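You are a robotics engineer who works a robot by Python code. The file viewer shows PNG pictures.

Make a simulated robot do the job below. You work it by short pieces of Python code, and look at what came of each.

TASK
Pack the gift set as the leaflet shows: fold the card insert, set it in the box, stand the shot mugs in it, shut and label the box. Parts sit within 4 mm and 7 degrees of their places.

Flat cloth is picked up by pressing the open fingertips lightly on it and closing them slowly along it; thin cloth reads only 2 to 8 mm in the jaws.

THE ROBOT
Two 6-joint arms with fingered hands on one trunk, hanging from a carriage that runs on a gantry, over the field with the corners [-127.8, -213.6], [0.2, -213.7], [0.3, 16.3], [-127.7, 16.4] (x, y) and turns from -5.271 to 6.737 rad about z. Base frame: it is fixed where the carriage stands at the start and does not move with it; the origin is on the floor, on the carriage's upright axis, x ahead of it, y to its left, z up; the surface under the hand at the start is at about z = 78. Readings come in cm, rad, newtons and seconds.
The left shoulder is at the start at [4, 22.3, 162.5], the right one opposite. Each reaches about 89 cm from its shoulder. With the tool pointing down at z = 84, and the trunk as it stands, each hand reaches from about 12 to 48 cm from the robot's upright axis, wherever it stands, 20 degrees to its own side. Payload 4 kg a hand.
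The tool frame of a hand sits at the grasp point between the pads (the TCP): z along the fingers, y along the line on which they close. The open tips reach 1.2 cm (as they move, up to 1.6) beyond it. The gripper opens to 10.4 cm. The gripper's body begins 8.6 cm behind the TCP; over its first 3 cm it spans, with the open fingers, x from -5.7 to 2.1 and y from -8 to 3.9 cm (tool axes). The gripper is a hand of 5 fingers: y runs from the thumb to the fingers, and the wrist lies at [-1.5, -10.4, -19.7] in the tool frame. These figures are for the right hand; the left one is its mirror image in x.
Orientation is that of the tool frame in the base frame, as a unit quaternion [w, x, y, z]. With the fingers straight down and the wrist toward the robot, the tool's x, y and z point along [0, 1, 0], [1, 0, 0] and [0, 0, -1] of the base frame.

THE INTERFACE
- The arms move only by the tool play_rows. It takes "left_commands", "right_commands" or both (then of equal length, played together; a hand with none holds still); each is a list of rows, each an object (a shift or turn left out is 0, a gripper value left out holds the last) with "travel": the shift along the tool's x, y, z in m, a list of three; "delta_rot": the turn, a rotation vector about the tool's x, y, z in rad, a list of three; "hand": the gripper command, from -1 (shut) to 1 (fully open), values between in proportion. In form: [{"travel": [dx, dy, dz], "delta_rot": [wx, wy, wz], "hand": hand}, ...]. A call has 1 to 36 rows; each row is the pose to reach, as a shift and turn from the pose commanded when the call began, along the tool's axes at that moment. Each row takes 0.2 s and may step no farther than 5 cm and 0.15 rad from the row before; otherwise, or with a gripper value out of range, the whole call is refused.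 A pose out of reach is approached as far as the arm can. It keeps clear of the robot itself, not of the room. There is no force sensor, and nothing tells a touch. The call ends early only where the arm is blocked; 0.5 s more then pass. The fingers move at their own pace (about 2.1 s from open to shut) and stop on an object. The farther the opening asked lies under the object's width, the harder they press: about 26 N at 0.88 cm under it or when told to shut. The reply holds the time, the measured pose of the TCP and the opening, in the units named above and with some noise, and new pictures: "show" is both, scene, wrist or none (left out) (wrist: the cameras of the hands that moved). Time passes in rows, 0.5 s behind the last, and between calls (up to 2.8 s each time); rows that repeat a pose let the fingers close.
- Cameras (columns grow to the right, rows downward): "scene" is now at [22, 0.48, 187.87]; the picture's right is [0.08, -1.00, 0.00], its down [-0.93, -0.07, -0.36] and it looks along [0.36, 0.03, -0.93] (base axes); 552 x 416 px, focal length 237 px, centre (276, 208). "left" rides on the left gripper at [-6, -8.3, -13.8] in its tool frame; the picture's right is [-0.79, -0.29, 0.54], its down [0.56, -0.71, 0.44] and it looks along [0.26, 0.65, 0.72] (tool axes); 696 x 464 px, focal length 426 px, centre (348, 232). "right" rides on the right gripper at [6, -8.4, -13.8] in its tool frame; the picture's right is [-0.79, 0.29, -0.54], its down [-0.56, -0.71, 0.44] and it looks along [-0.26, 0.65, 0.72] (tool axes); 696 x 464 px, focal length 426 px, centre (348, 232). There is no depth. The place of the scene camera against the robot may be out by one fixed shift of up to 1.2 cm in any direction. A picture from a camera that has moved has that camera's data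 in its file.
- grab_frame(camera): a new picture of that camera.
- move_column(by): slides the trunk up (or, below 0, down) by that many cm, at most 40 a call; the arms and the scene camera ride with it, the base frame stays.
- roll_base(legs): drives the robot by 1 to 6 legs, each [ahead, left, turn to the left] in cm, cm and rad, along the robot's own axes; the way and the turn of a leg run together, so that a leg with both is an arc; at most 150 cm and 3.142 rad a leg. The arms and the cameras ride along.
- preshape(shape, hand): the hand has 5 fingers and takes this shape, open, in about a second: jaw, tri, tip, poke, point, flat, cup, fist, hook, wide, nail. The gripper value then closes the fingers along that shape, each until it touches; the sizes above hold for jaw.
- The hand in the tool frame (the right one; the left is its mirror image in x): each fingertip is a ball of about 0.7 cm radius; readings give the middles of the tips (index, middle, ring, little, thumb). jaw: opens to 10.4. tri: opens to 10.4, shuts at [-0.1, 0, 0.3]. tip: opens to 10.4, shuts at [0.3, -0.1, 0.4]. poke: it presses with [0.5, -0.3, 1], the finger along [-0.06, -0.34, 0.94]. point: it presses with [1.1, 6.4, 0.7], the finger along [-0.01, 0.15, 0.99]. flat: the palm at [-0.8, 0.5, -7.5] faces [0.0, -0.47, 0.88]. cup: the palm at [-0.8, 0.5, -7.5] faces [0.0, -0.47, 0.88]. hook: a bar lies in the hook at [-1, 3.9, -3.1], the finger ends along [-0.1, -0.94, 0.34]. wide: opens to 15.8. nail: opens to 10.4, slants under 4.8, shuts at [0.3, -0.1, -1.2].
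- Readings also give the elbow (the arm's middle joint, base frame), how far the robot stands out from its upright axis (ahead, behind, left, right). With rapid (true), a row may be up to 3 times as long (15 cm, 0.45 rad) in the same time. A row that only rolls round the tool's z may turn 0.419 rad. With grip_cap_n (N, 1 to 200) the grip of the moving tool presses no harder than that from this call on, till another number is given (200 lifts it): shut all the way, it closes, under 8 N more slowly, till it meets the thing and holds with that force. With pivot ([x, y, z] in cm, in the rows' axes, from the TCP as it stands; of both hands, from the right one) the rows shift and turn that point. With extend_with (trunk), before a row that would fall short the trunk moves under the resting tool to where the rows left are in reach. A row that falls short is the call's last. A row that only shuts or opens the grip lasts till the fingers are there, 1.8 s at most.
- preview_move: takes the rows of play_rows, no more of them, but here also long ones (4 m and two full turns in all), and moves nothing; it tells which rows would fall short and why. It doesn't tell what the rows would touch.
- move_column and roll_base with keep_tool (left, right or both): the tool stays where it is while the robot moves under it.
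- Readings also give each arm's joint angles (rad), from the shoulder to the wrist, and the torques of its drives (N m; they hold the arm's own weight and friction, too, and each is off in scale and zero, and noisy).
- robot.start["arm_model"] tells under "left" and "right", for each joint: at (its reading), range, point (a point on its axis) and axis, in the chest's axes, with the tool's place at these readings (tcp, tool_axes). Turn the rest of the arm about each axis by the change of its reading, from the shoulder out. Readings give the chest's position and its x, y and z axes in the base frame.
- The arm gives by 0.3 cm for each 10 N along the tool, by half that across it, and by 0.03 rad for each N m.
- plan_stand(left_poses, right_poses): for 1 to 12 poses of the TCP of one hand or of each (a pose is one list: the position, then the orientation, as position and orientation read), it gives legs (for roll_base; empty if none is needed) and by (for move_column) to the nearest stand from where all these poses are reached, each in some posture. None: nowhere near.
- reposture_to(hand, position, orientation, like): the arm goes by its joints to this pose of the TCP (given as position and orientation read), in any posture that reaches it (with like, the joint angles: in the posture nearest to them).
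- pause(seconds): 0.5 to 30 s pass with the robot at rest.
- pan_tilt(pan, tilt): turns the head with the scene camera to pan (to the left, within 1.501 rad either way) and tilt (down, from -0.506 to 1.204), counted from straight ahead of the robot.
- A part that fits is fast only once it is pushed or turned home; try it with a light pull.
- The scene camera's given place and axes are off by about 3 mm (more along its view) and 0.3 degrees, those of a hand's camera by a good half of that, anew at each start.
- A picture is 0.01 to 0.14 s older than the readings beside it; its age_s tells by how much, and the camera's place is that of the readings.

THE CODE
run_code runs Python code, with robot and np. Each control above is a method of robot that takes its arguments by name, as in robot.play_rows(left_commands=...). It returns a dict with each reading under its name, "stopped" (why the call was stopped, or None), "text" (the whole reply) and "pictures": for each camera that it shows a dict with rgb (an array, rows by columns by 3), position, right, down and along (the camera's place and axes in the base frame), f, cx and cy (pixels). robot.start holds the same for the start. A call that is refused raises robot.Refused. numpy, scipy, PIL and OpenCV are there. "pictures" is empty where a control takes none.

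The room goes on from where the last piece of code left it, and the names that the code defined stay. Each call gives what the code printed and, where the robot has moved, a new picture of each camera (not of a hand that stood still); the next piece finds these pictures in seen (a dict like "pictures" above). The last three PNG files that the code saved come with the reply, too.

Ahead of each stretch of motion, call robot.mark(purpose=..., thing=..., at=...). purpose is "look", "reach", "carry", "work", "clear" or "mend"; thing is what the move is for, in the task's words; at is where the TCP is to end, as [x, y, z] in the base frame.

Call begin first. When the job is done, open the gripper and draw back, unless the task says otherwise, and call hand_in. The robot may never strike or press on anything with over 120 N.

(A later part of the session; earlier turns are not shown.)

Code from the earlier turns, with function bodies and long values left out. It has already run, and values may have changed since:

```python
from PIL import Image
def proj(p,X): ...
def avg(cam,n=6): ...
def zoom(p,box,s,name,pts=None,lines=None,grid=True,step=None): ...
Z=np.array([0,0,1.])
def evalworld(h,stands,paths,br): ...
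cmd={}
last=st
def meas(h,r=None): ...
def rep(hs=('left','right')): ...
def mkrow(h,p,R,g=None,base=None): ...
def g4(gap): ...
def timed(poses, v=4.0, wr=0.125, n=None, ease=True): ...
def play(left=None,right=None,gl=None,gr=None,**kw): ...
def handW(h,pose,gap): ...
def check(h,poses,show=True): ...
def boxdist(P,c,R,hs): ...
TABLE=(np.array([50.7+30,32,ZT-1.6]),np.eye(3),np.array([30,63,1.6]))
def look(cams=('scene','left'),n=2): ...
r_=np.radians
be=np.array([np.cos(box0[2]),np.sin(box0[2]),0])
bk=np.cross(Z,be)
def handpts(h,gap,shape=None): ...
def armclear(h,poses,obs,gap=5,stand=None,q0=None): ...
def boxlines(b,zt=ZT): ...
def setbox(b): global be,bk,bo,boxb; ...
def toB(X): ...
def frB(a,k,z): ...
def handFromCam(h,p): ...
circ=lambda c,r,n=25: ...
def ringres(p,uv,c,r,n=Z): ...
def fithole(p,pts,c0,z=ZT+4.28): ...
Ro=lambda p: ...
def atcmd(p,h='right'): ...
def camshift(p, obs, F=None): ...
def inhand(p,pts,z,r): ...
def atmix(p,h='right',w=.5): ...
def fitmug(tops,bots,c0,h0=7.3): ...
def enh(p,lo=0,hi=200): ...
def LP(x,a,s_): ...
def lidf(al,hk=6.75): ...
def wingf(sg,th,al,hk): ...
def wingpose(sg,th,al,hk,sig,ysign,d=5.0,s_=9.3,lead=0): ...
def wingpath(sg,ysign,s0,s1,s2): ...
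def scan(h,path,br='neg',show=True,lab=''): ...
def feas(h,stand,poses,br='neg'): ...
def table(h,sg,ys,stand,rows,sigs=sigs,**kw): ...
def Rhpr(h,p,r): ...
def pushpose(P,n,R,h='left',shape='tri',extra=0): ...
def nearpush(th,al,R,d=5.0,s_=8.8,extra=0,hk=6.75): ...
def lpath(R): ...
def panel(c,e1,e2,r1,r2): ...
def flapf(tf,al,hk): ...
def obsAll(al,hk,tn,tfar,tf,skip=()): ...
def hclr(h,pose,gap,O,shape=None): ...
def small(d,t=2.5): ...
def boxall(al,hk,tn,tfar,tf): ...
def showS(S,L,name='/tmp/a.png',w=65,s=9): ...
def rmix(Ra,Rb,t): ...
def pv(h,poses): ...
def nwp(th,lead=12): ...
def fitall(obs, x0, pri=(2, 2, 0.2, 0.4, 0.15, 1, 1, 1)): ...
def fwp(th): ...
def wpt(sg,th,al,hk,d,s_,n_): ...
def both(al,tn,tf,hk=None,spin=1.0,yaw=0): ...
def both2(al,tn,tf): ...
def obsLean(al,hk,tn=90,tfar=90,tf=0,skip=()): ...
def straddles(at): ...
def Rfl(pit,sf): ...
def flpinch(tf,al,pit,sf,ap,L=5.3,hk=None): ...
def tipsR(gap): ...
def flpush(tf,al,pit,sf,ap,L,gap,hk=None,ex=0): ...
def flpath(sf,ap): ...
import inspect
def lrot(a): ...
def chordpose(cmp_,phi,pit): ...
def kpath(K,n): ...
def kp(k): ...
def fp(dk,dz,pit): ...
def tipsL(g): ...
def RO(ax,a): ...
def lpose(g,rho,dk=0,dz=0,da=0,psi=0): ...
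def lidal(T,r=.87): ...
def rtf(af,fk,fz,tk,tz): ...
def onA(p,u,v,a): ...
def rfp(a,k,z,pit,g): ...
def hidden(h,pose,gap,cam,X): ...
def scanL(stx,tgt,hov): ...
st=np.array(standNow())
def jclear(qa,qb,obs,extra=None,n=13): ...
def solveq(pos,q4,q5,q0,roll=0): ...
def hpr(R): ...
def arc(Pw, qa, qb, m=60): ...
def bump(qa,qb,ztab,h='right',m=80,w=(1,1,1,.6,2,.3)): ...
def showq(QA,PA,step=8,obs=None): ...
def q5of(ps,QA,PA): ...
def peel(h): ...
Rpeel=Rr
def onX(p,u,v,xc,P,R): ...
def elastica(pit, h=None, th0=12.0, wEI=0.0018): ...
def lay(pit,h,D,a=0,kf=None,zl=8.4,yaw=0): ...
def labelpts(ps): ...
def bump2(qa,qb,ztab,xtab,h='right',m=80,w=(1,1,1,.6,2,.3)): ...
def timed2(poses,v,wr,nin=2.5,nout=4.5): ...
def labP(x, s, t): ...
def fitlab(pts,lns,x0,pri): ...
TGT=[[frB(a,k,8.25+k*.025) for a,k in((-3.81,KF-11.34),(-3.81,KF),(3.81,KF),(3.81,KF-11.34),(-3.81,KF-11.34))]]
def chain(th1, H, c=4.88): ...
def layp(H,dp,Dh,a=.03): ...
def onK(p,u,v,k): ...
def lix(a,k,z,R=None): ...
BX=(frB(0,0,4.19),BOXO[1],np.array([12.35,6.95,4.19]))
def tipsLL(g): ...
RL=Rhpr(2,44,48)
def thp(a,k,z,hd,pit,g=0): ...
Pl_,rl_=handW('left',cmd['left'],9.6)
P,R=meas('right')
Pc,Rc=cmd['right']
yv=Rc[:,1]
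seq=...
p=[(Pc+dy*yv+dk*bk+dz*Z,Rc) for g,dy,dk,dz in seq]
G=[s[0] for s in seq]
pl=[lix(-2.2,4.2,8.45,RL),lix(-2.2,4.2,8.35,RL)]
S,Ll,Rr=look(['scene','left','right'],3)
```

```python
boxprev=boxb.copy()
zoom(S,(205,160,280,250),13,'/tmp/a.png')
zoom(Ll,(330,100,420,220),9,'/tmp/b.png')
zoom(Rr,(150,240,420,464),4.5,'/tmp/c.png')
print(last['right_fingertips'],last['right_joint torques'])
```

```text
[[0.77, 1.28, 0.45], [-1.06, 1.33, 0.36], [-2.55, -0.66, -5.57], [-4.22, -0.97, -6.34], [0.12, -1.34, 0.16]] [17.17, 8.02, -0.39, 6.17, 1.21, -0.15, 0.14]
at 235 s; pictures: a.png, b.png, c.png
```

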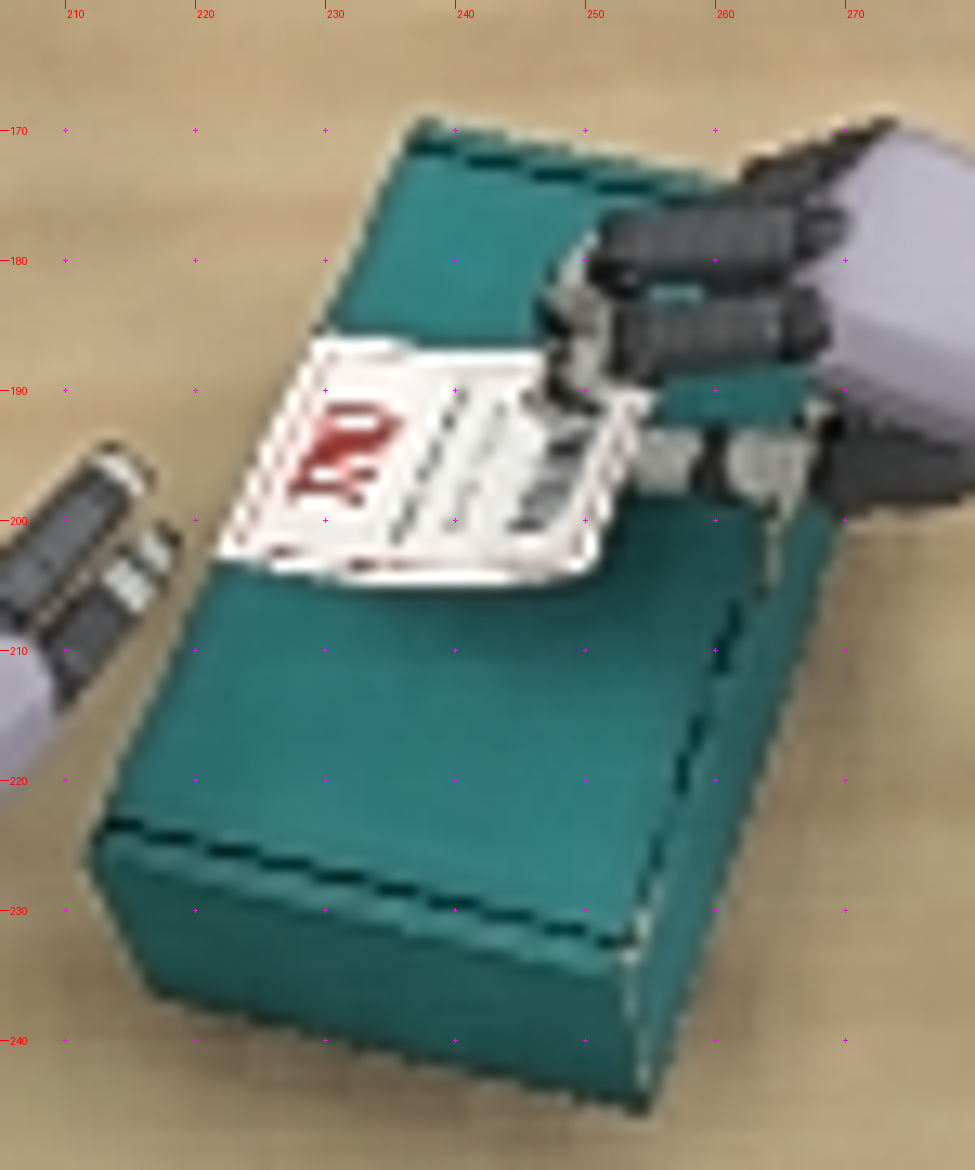

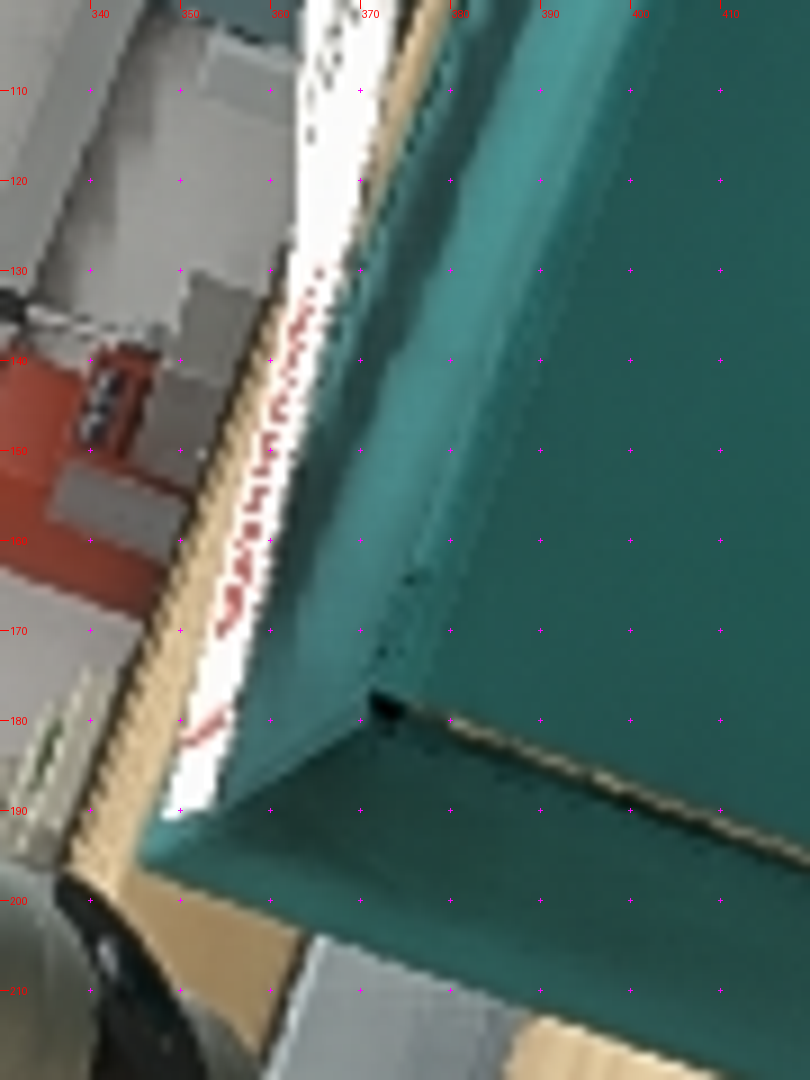

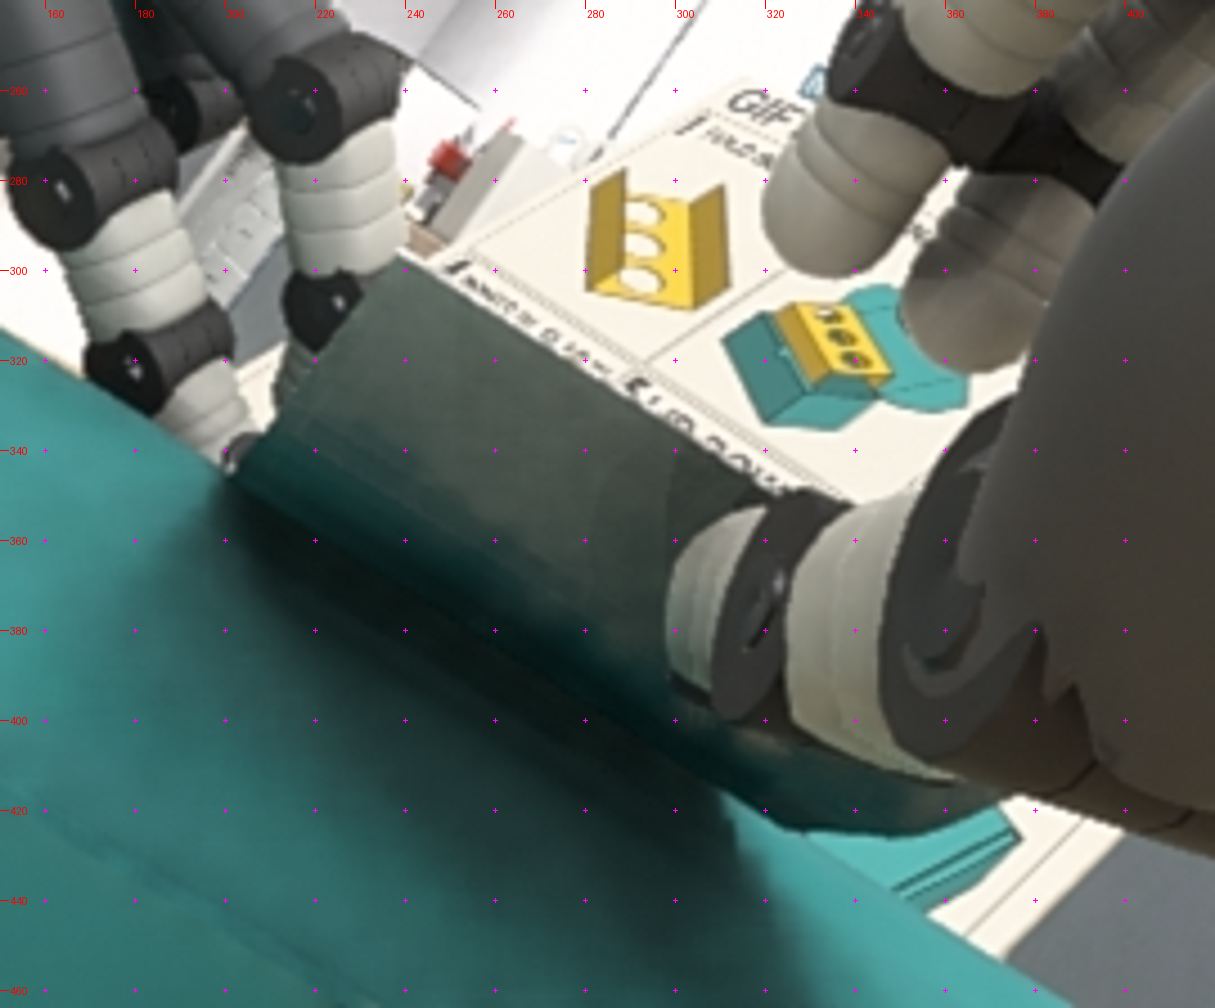

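```python
Rq=Ro(Rr);Lo=lambda p:{**p,'cx':p['cx']-2.5,'cy':p['cy']-1}
Lq=Lo(Ll)
obs=[(S,('b',-12.35,-6.93,0),(255,245.5)),(S,('b',-12.35,6.93,0),(216.5,236.4)),(S,('b',12.35,6.93,8.35),(237.4,169)),(S,('b',-12.35,6.93,8.35),(211.2,225.5)),(S,('b',-12.35,-6.93,8.35),(253.5,235.3)),
 (Lq,('b',12.35,6.93,8.35),(345,195.5)),(Lq,('b',-12.35,6.93,8.35),(374,178)),(Lq,('b',-12.35,6.93,0),(647,278))]
x=fitall(obs,np.array([69,30,r_(-18),6.65,0,r_(88),r_(88),r_(90)]),pri=(2,2,.2,.1,.03,.1,.1,.1))
pts=[(Lq,(1,-1),(353.5,190)),(Lq,(1,1),(348,191)),(Rq,(0,-1),(238,297)),(Rq,(1,-1),(201,346)),(S,(1,-1),(221.7,202.8)),(S,(1,1),(229.5,185.8)),(S,(0,-1),(250.6,203.5))]
lns=[(Lq,(2/3,-1),(1,-1),(363,150)),(Lq,(1/3,-1),(2/3,-1),(373.5,100)),(Lq,(1/3,-1),(2/3,-1),(376,70)),(Lq,(0,-1),(1/3,-1),(374,10)),(Rq,(0,-1),(0,1),(320,347)),(S,(0,-1),(0,1),(254.7,191)),(S,(1/3,-1),(2/3,-1),(237,205)),(S,(1/3,1),(2/3,1),(241,187))]
xl=fitlab(pts,lns,[0,-4,12,0,0,r_(30),r_(20),r_(10),11.35,7.63],[2,2,2,.2,.1,.4,.4,.4,.05,.05])
P,R=meas('right');print('right tips',[toB(P+R@np.array(t)) for t in last['right_fingertips']])
print('label edge in tool',R.T@(labP(xl,0,0)-P),R.T@(labP(xl,1/3,0)-P),'hinges',toB(labP(xl,1/3,0)),toB(labP(xl,2/3,0)))
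P,R=meas('left');print('left tips',[toB(P+R@np.array(t)) for t in last['left_fingertips']])
def lablines(x):return [[labP(x,s,-1) for s in(0,1/3,2/3,1)]+[labP(x,s,1) for s in(1,2/3,1/3,0)]+[labP(x,0,-1)]]
zoom(S,(205,160,280,250),13,'/tmp/a.png',lines=lablines(xl)+boxlines(boxb))
zoom(Lq,(320,0,480,320),3.6,'/tmp/b.png',lines=lablines(xl)+boxlines(boxb))
zoom(Rq,(150,240,420,464),4.5,'/tmp/c.png',lines=lablines(xl)+boxlines(boxb))
```

```text
res [-0.4 -0.2  1.  -0.2 -0.2  0.1  0.8 -1.  -1.3 -1.2 -0.5 -1.  -2.  -1.6  0.8  1.2]
box [68.94 30.42] yaw -18.8 hk 6.65 al,near,far,flap [ 0. 88. 88. 90.] sd [0.1 0.1] 0.1 [0.43 1.72 5.73 5.73 5.73]
res [ 0.1 -0.2 -0.7 -0.4  0.7 -0.3 -0.2  0.3 -0.5  0.2  0.1 -0.1 -1.9  0.7  0.2  0.  -0.5  0.1 -0.9  0.1 -0.1  0.3]
pinched centre [ 0.06 -3.52 12.01] yaw,roll,th [-1.07 -0.84 33.66 17.52  7.02] L,W [11.36  7.63] sd [0.07 0.09 0.06] [0.05 0.05]
far centre [0.31 7.   8.31] corners [-3.51  7.07  8.25] [4.12 6.93 8.36]
right tips [array([-0.81, -2.25, 14.04]), array([ 1.02, -2.14, 14.2 ]), array([ 3.03, -8.14, 15.32]), array([ 4.76, -8.81, 15.47]), array([ 0.06, -3.67, 11.9 ])]
label edge in tool [ 0.11 -1.17  0.24] [-0.19 -1.55  4.  ] hinges [ 0.15 -0.37  9.91] [0.23 3.24 8.77]
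left tips [array([-3.78,  8.64,  7.96]), array([-2.95,  9.9 ,  9.44]), array([-10.89,  12.99,  11.35]), array([-11.2 ,  14.24,  12.49]), array([-10.9 ,  14.82,   3.55])]
at 235 s; pictures: a.png, b.png, c.png
```

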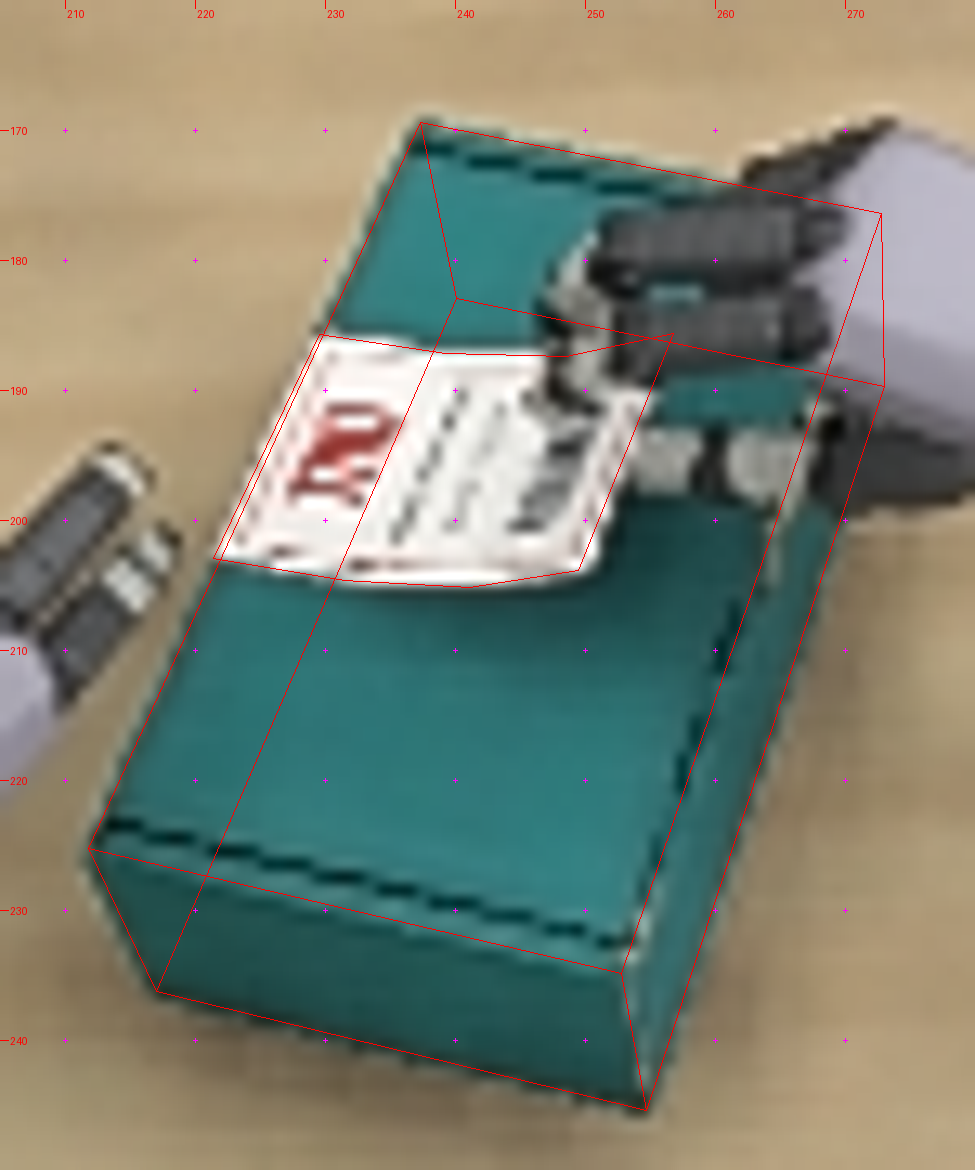

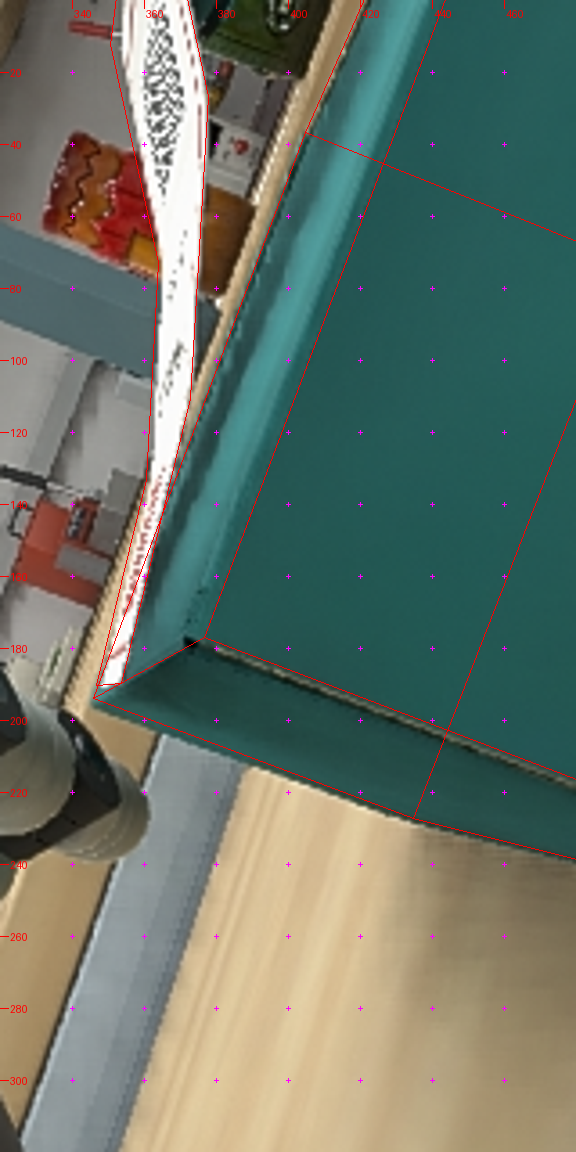

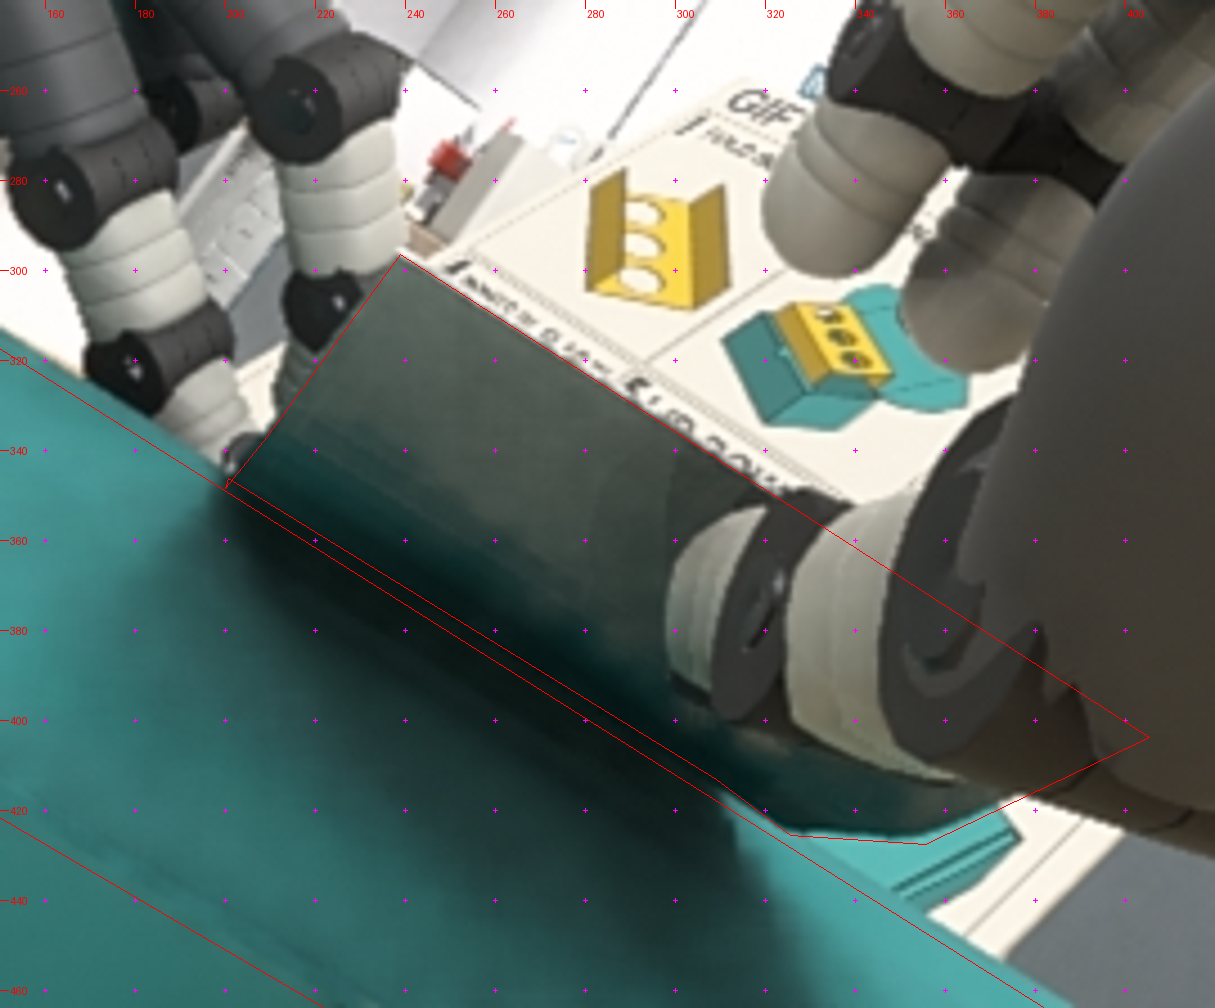

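```python
r=robot.grab_frame(camera='right');print(r['text'][:1500])
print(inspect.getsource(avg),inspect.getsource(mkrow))
```

```text
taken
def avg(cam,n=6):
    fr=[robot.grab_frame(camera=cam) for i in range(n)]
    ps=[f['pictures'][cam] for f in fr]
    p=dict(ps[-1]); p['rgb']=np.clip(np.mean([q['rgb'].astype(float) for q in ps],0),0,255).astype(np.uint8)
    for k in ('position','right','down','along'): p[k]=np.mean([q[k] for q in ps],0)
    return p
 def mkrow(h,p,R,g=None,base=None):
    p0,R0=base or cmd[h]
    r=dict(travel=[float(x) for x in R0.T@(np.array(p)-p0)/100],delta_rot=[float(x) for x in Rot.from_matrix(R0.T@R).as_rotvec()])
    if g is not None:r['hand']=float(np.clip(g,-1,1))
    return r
at 235 s; pictures: none, as the robot has not moved
```

```python
r=robot.preview_move(right_commands=[dict(travel=[0,0,0],delta_rot=[0,0,0])]);print(r['text'][:1500]);print(list(r.keys()))
Rr2,=look(['right'],3);print(np.abs(Rr2['rgb'].astype(float)-Rr['rgb']).mean())
P,R=handFromCam('right',Rr2)
zoom(Ro(Rr2),(230,240,420,440),6,'/tmp/c.png',pts=[P+R@np.array(t) for t in([.77,1.28,.45],[-1.06,1.33,.36],[.12,-1.34,.16],[.75,1.9,.42],[-1,1.9,.42],[0,-2.1,.27])])
Pp,Rp=handFromCam('right',Rpeel)
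zoom(Ro(Rpeel),(230,240,420,440),6,'/tmp/b.png',pts=[Pp+Rp@np.array(t) for t in([0.64, 0.45, 0.45], [-0.99, 0.48, 0.41],[-0.1, -0.56, 0.19])])
```

```text
every row is in reach
right fingertips at the last pose, as now bent (base frame): [[67.5, 28.8, 92.5], [69.2, 28.4, 92.6], [69.2, 21.9, 93.4], [70.6, 20.8, 93.5], [67.9, 26.9, 89.3]]
['stopped', 'text', 'every row is in reach', 'right fingertips at the last pose, as now bent (base frame)', 'pictures']
3.6164433049279956
at 235 s; pictures: scene, c.png, b.png
```

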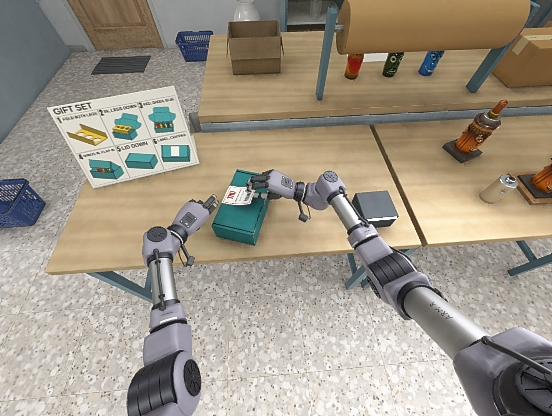

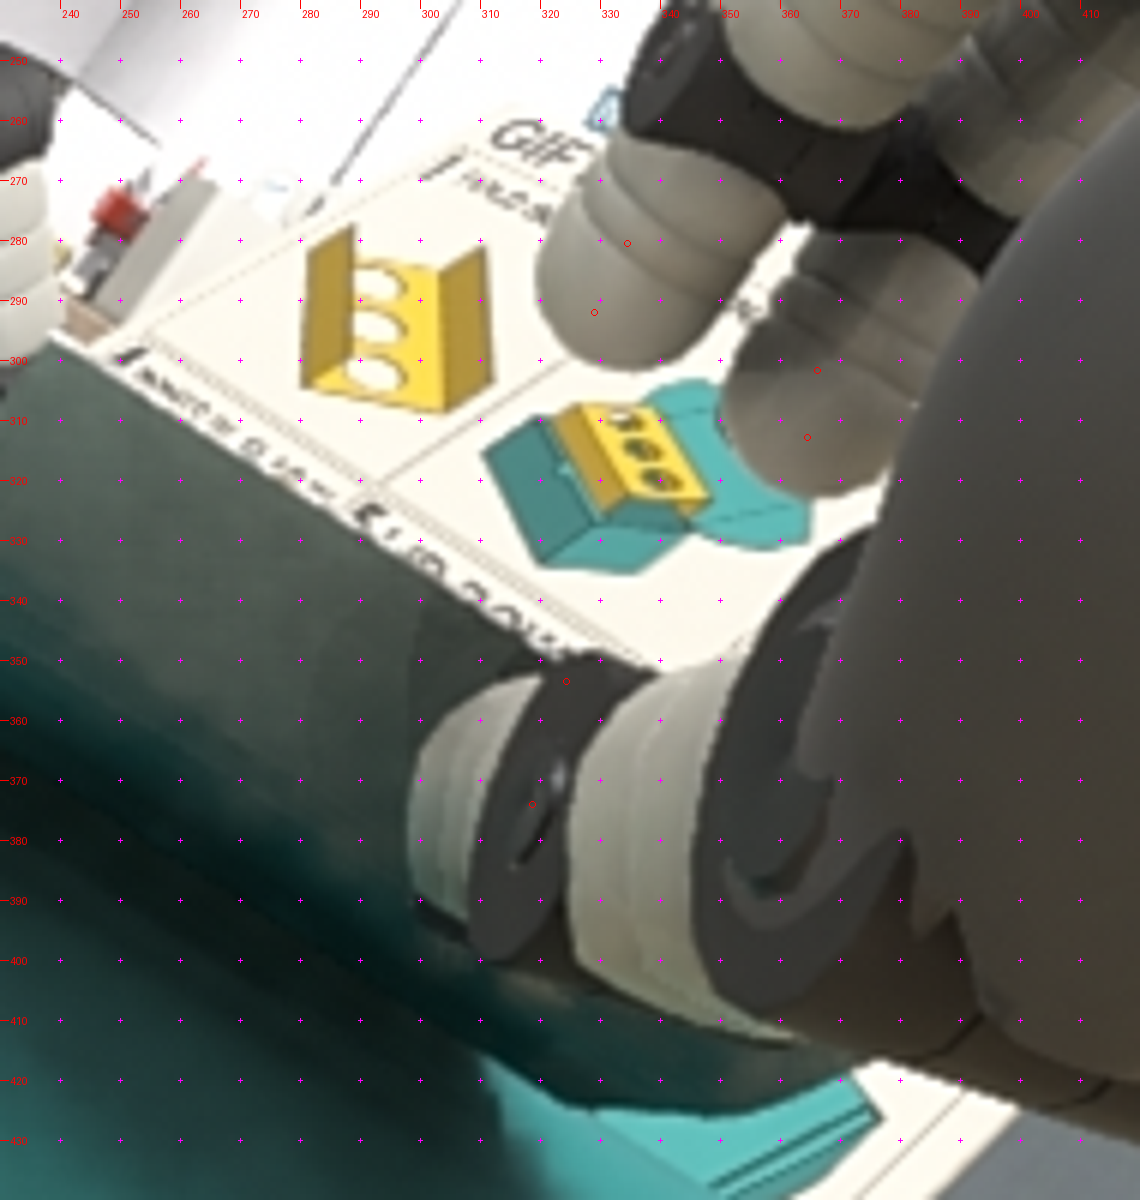

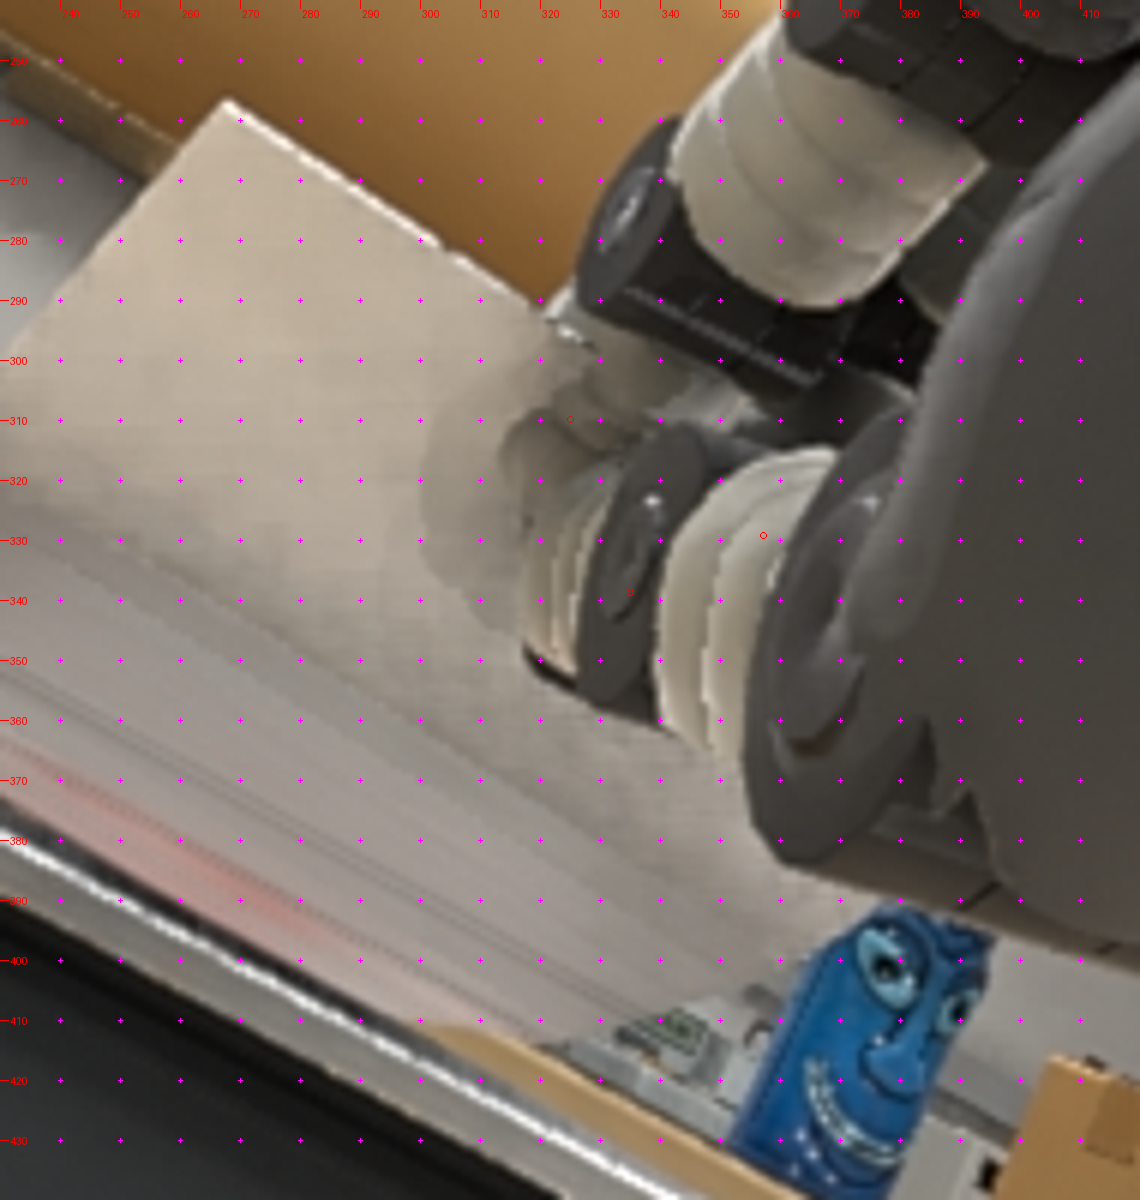

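```python
def tipsNow(h):
    r=robot.preview_move(**{h+'_commands':[dict(travel=[0,0,0],delta_rot=[0,0,0])]});return np.array(r[h+' fingertips at the last pose, as now bent (base frame)'])
TLn=tipsNow('left');TRn=tipsNow('right');print([toB(t) for t in TLn],[cmd['left'][1].T@(t-cmd['left'][0]) for t in TLn[[0,1,4]]]);print([toB(t) for t in TRn],[cmd['right'][1].T@(t-cmd['right'][0]) for t in TRn[[0,1,4]]])
BX=(frB(0,0,4.19),np.column_stack([be,bk,Z]),np.array([12.35,6.95,4.19]));BOXO=BX
for R_,nm in((RL,'same'),(Rhpr(2,44,56),'r56'),(Rhpr(0,40,52),'p40')):
  for a,k,z in((-2.3,7.78,8.45),(-1.5,7.78,8.45),(-2.2,4.2,8.45),(-2.6,4.6,8.45)):
    ps=lix(a,k,z,R_);L=handpts('left',9.6);Pw=L[:,:3]@ps[1].T+ps[0];d=boxdist(Pw,*BX)-L[:,3]
    print(nm,a,k,round(np.delete(d,[5,6]).min(),1),end=' ');check('left',timed([cmd['left'],ps],n=5))
```

```text
[array([-3.66,  8.76,  7.95]), array([-2.95, 10.07,  9.45]), array([-10.84,  13.08,  11.45]), array([-11.07,  14.37,  12.65]), array([-10.95,  14.94,   3.65])] [array([-1.08,  4.82,  0.48]), array([0.95, 5.35, 0.26]), array([-0.17, -5.61,  0.15])]
[array([-0.84, -2.  , 14.45]), array([ 0.9 , -1.83, 14.55]), array([ 3.  , -7.98, 15.35]), array([ 4.68, -8.57, 15.45]), array([ 0.15, -3.67, 11.25])] [array([0.74, 1.67, 0.22]), array([-1.01,  1.7 ,  0.22]), array([ 0.02, -2.01,  0.21])]
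same -2.3 7.78 0.9 left rows 5 fail -1 margin 0.15 maxstep 0.01 qend [ 0.75 -0.26  0.73  1.06 -0.74 -1.96]
same -1.5 7.78 0.9 left rows 5 fail -1 margin 0.15 maxstep 0.04 qend [ 0.81 -0.25  0.63  1.11 -0.72 -2.02]
same -2.2 4.2 0.0 left rows 5 fail -1 margin 0.08 maxstep 0.04 qend [ 0.64 -0.33  0.9   0.92 -0.76 -1.87]
same -2.6 4.6 0.4 left rows 5 fail -1 margin 0.08 maxstep 0.04 qend [ 0.63 -0.32  0.92  0.92 -0.77 -1.86]
r56 -2.3 7.78 0.8 left rows 5 fail -1 margin 0.16 maxstep 0.05 qend [ 0.85 -0.24  0.61  1.06 -0.8  -2.08]
r56 -1.5 7.78 0.8 left rows 5 fail -1 margin 0.16 maxstep 0.12 qend [ 0.98 -0.23  0.37  1.2  -0.74 -2.22]
r56 -2.2 4.2 0.6 left rows 5 fail -1 margin 0.09 maxstep 0.04 qend [ 0.71 -0.31  0.83  0.9  -0.83 -1.95]
r56 -2.6 4.6 0.6 left rows 5 fail -1 margin 0.10 maxstep 0.04 qend [ 0.7  -0.3   0.85  0.9  -0.84 -1.95]
p40 -2.3 7.78 0.7 left rows 5 fail -1 margin 0.16 maxstep 0.09 qend [ 0.88 -0.21  0.5   1.29 -0.78 -2.26]
p40 -1.5 7.78 0.7 left rows 5 fail 3 margin 0.16 maxstep 0.19 qend [ 0.92 -0.22  0.41  1.33 -0.75 -2.32]
p40 -2.2 4.2 0.5 left rows 5 fail -1 margin 0.12 maxstep 0.04 qend [ 0.7  -0.29  0.8   1.08 -0.79 -2.08]
p40 -2.6 4.6 0.6 left rows 5 fail -1 margin 0.12 maxstep 0.04 qend [ 0.69 -0.28  0.81  1.08 -0.8  -2.07]
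at 235 s; pictures: scene
```

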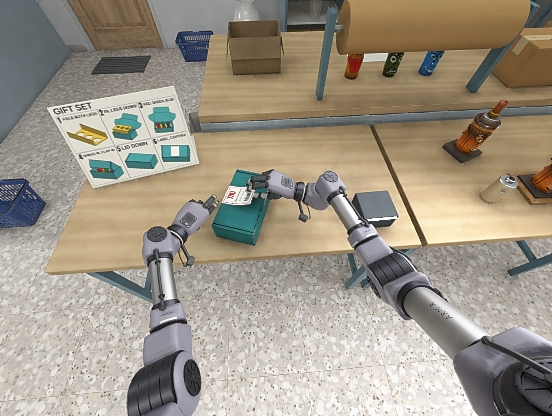

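```python
Pl3,Rl3=cmd['left'];dl=1.55*be-.85*bk+.5*Z
pl=[(Pl3+dl*t+.12*np.sin(np.pi*t)*bk,Rl3) for t in(.3,.75,1)]
Pc,Rc=cmd['right'];TH_=np.array([0.02,-2.01,.21]);thw=Pc+Rc@TH_
def rth(dk,dz,dp):
    R=RO(be,-dp)@Rc;return thw+dk*bk+dz*Z-R@TH_,R
p=[rth(.08*t,-1.8*t,3*t) for t in(0,0,.08,.28,.52,.76,.93,1)]
L=handpts('right',2.2);Pw=L[:,:3]@p[-1][1].T+p[-1][0];print(np.round(boxdist(Pw,*BX)-L[:,3],1)[28:35],armclear('right',p,[TABLE],2.2)[-1])
if check('right',p) and check('left',pl):
    robot.mark(purpose='mend',thing='label',at=[float(x) for x in p[-1][0]])
    ok=play(left=pl,right=p)
rep()
S,Ll,Rr=look(['scene','left','right'],3);Rq=Ro(Rr);Lq=Lo(Ll)
zoom(S,(205,160,280,250),13,'/tmp/a.png',lines=boxlines(boxb))
zoom(Lq,(300,0,460,280),4.2,'/tmp/b.png',lines=boxlines(boxb))
zoom(Rq,(150,240,420,464),4.5,'/tmp/c.png',lines=boxlines(boxb))
print(last['left_fingertips'],last['right_fingertips'])
```

```text
[6.1 4.7 3.3 1.7 0.6 0.5 0.4] 7.647023048623263
right rows 8 fail -1 margin 0.73 maxstep 0.01 qend [ 0.5   0.33  1.04  1.98 -1.03 -1.67]
left rows 3 fail -1 margin 0.14 maxstep 0.03 qend [ 0.78 -0.26  0.7   1.06 -0.73 -1.96]
t 236.8 stand [ -0.1   16.29   0.47 127.27]
left [66.98 43.01 85.07] z [ 0.72  0.03 -0.7 ] y [ 0.5  -0.72  0.48] gap 9.65 q [ 0.76 -0.26  0.73  1.04 -0.74 -1.94] err [-0.34  0.18 -0.03] [-0.002, 0.005, 0.003]
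right [68.12 27.69 89.28] z [ 0.22  0.83 -0.52] y [0.09 0.51 0.85] gap 1.46 q [ 0.5   0.33  1.03  1.98 -1.04 -1.68] err [ 0.03 -0.13 -0.04] [-0.001, -0.009, 0.003]
[[-1.0, 4.88, 0.62], [0.99, 5.59, 0.36], [2.58, -0.68, -5.51], [4.13, -1.0, -6.19], [-0.09, -5.41, 0.38]] [[0.68, 1.47, 0.41], [-1.01, 1.49, 0.4], [-2.64, -0.78, -5.49], [-4.25, -0.96, -6.2], [-0.05, -1.68, 0.28]]
at 237 s; pictures: scene, right, left, a.png, b.png, c.png
```

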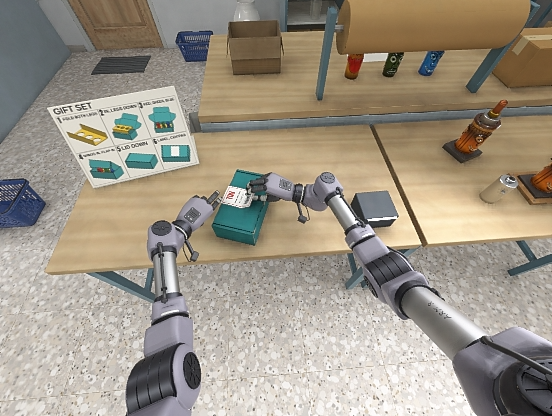

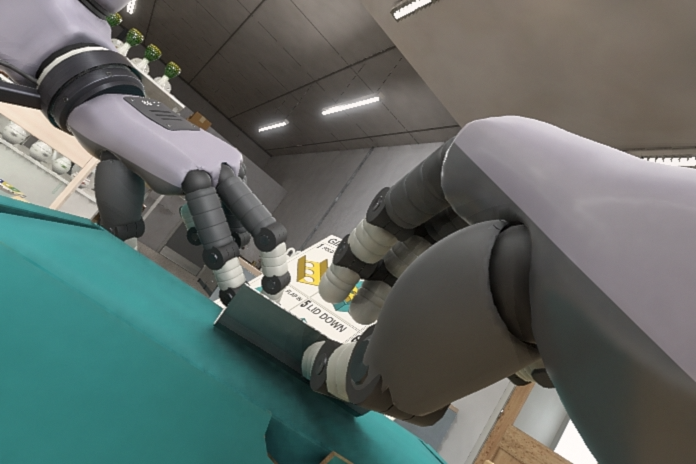

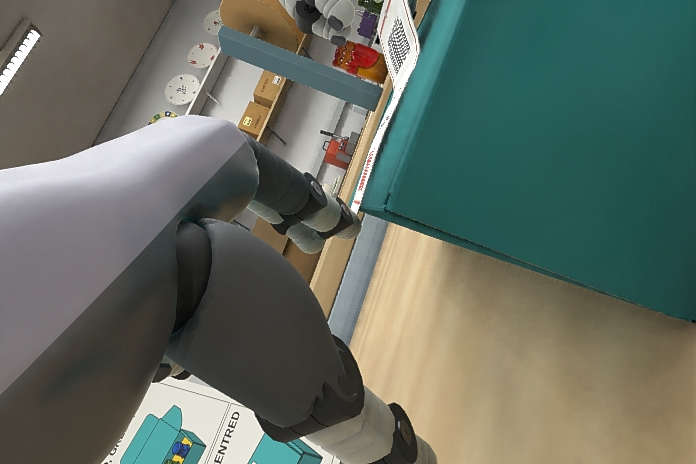

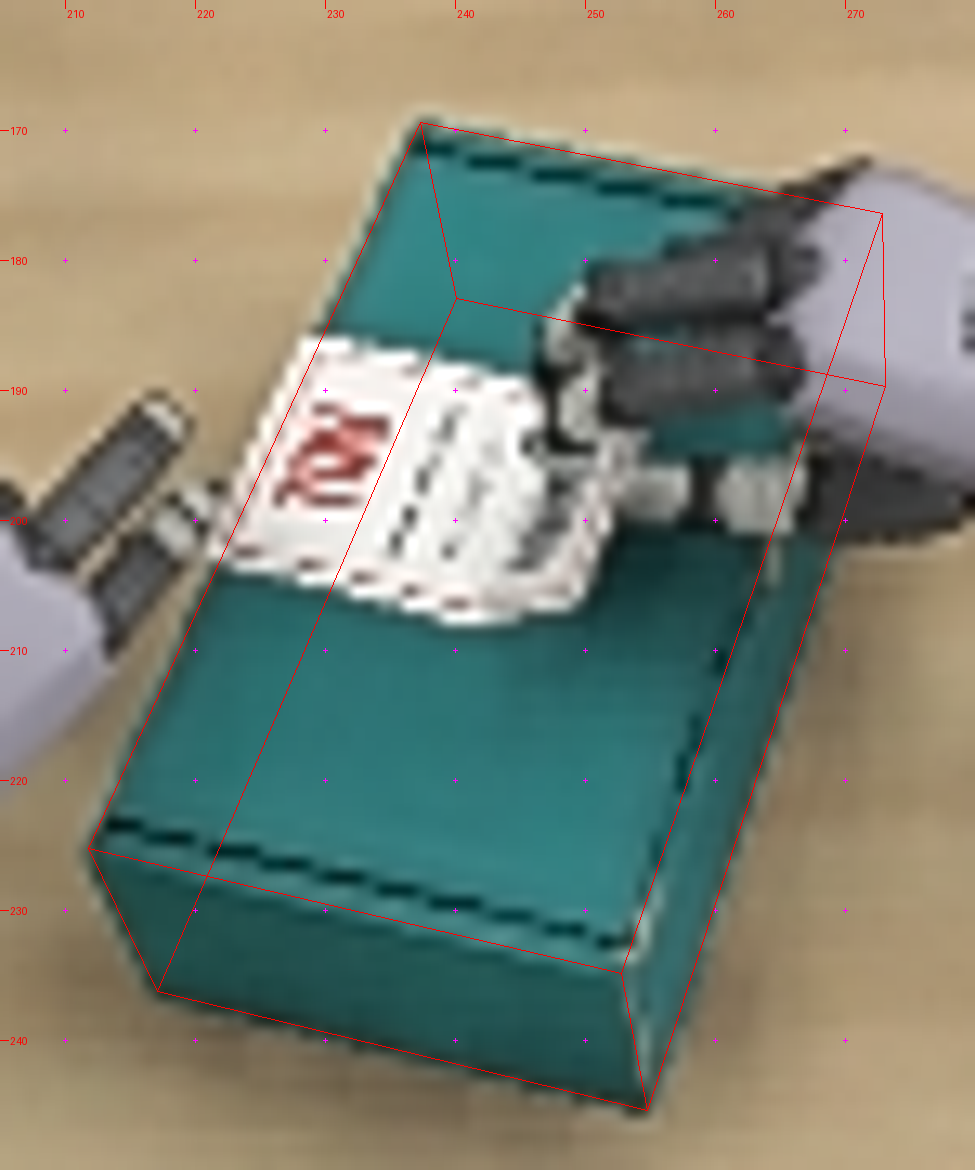

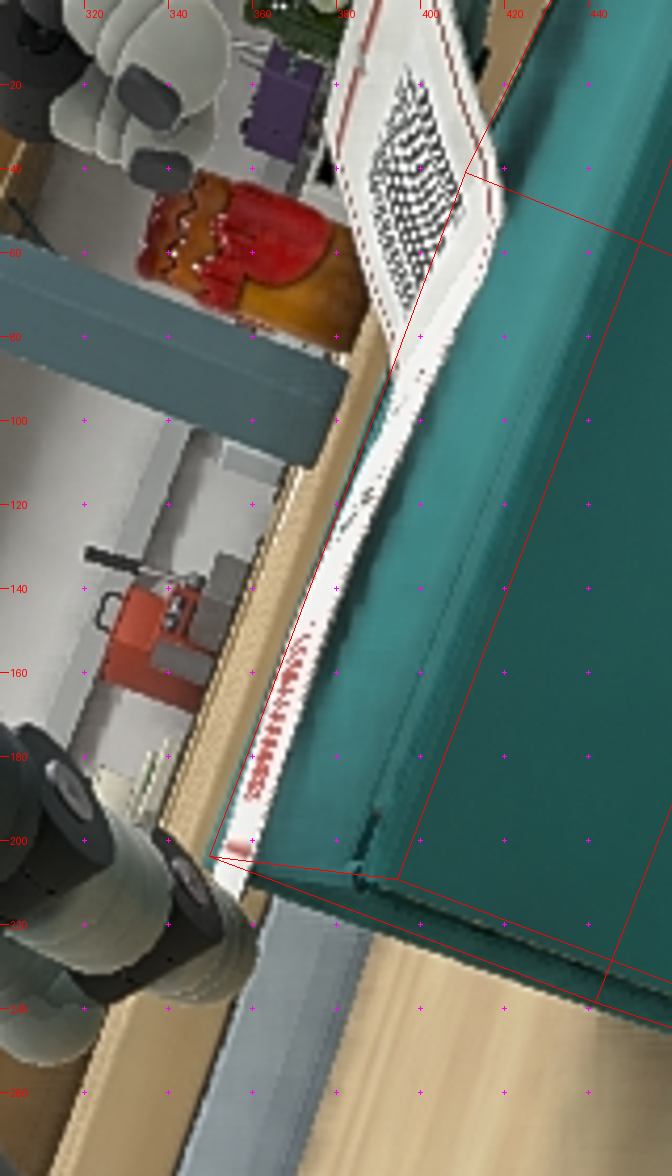

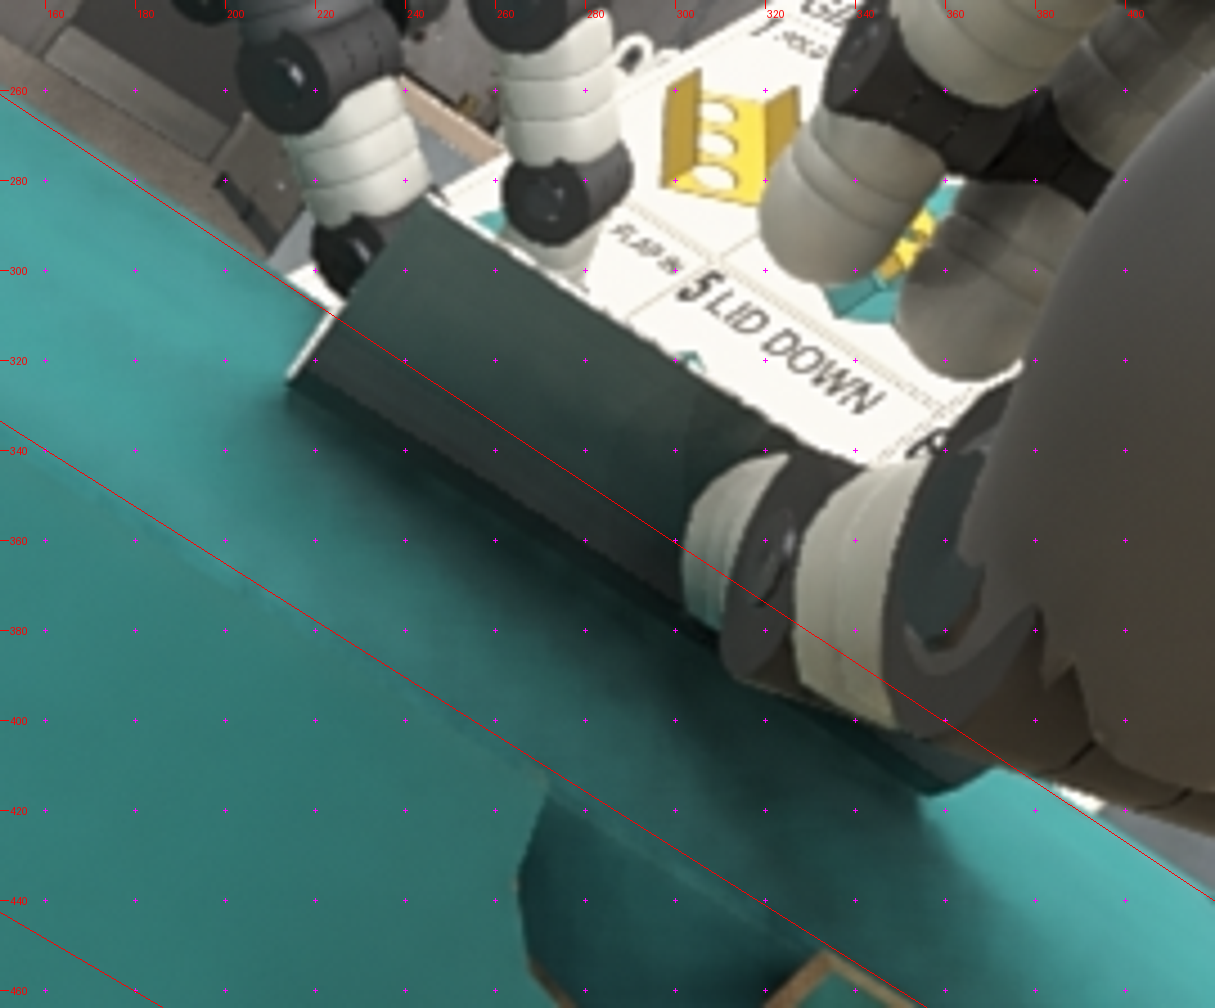

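```python
import inspect
print(boxb, xl)
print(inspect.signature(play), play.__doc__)
import dis
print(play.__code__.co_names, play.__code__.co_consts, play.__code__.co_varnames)
S,Ll,Rr=look(('scene','left','right'),3)
Lq=Lo(Ll);Rq=Ro(Rr)
Image.fromarray(Rr['rgb']).resize((1392,928),Image.BICUBIC).save('r.png')
Image.fromarray(Ll['rgb']).resize((1392,928),Image.BICUBIC).save('l.png')
c=proj(S,frB(0,0,8.3));print(c)
zoom(S,(int(c[0])-70,int(c[1])-55,int(c[0])+70,int(c[1])+55),8,'s.png',lines=boxlines(boxb))
print(np.array([toB(x) for x in tipsNow('right')]));print(np.array([toB(x) for x in tipsNow('left')]))
```

```text
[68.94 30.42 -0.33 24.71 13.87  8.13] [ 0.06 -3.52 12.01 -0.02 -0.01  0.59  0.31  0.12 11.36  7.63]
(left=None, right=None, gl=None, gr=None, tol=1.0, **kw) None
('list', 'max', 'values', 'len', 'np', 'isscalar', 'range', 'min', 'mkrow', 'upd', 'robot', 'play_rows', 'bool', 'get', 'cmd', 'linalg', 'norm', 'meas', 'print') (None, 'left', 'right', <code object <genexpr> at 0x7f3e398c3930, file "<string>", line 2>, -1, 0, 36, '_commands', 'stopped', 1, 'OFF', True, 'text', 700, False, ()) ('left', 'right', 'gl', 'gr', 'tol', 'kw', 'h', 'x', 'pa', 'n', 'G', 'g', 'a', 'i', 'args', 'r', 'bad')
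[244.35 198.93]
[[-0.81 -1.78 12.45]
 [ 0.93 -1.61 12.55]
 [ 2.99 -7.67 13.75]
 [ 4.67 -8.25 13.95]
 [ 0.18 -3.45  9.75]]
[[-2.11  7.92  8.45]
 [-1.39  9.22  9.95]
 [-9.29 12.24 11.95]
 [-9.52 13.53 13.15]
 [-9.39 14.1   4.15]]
at 237 s; pictures: scene, r.png, l.png, s.png
```

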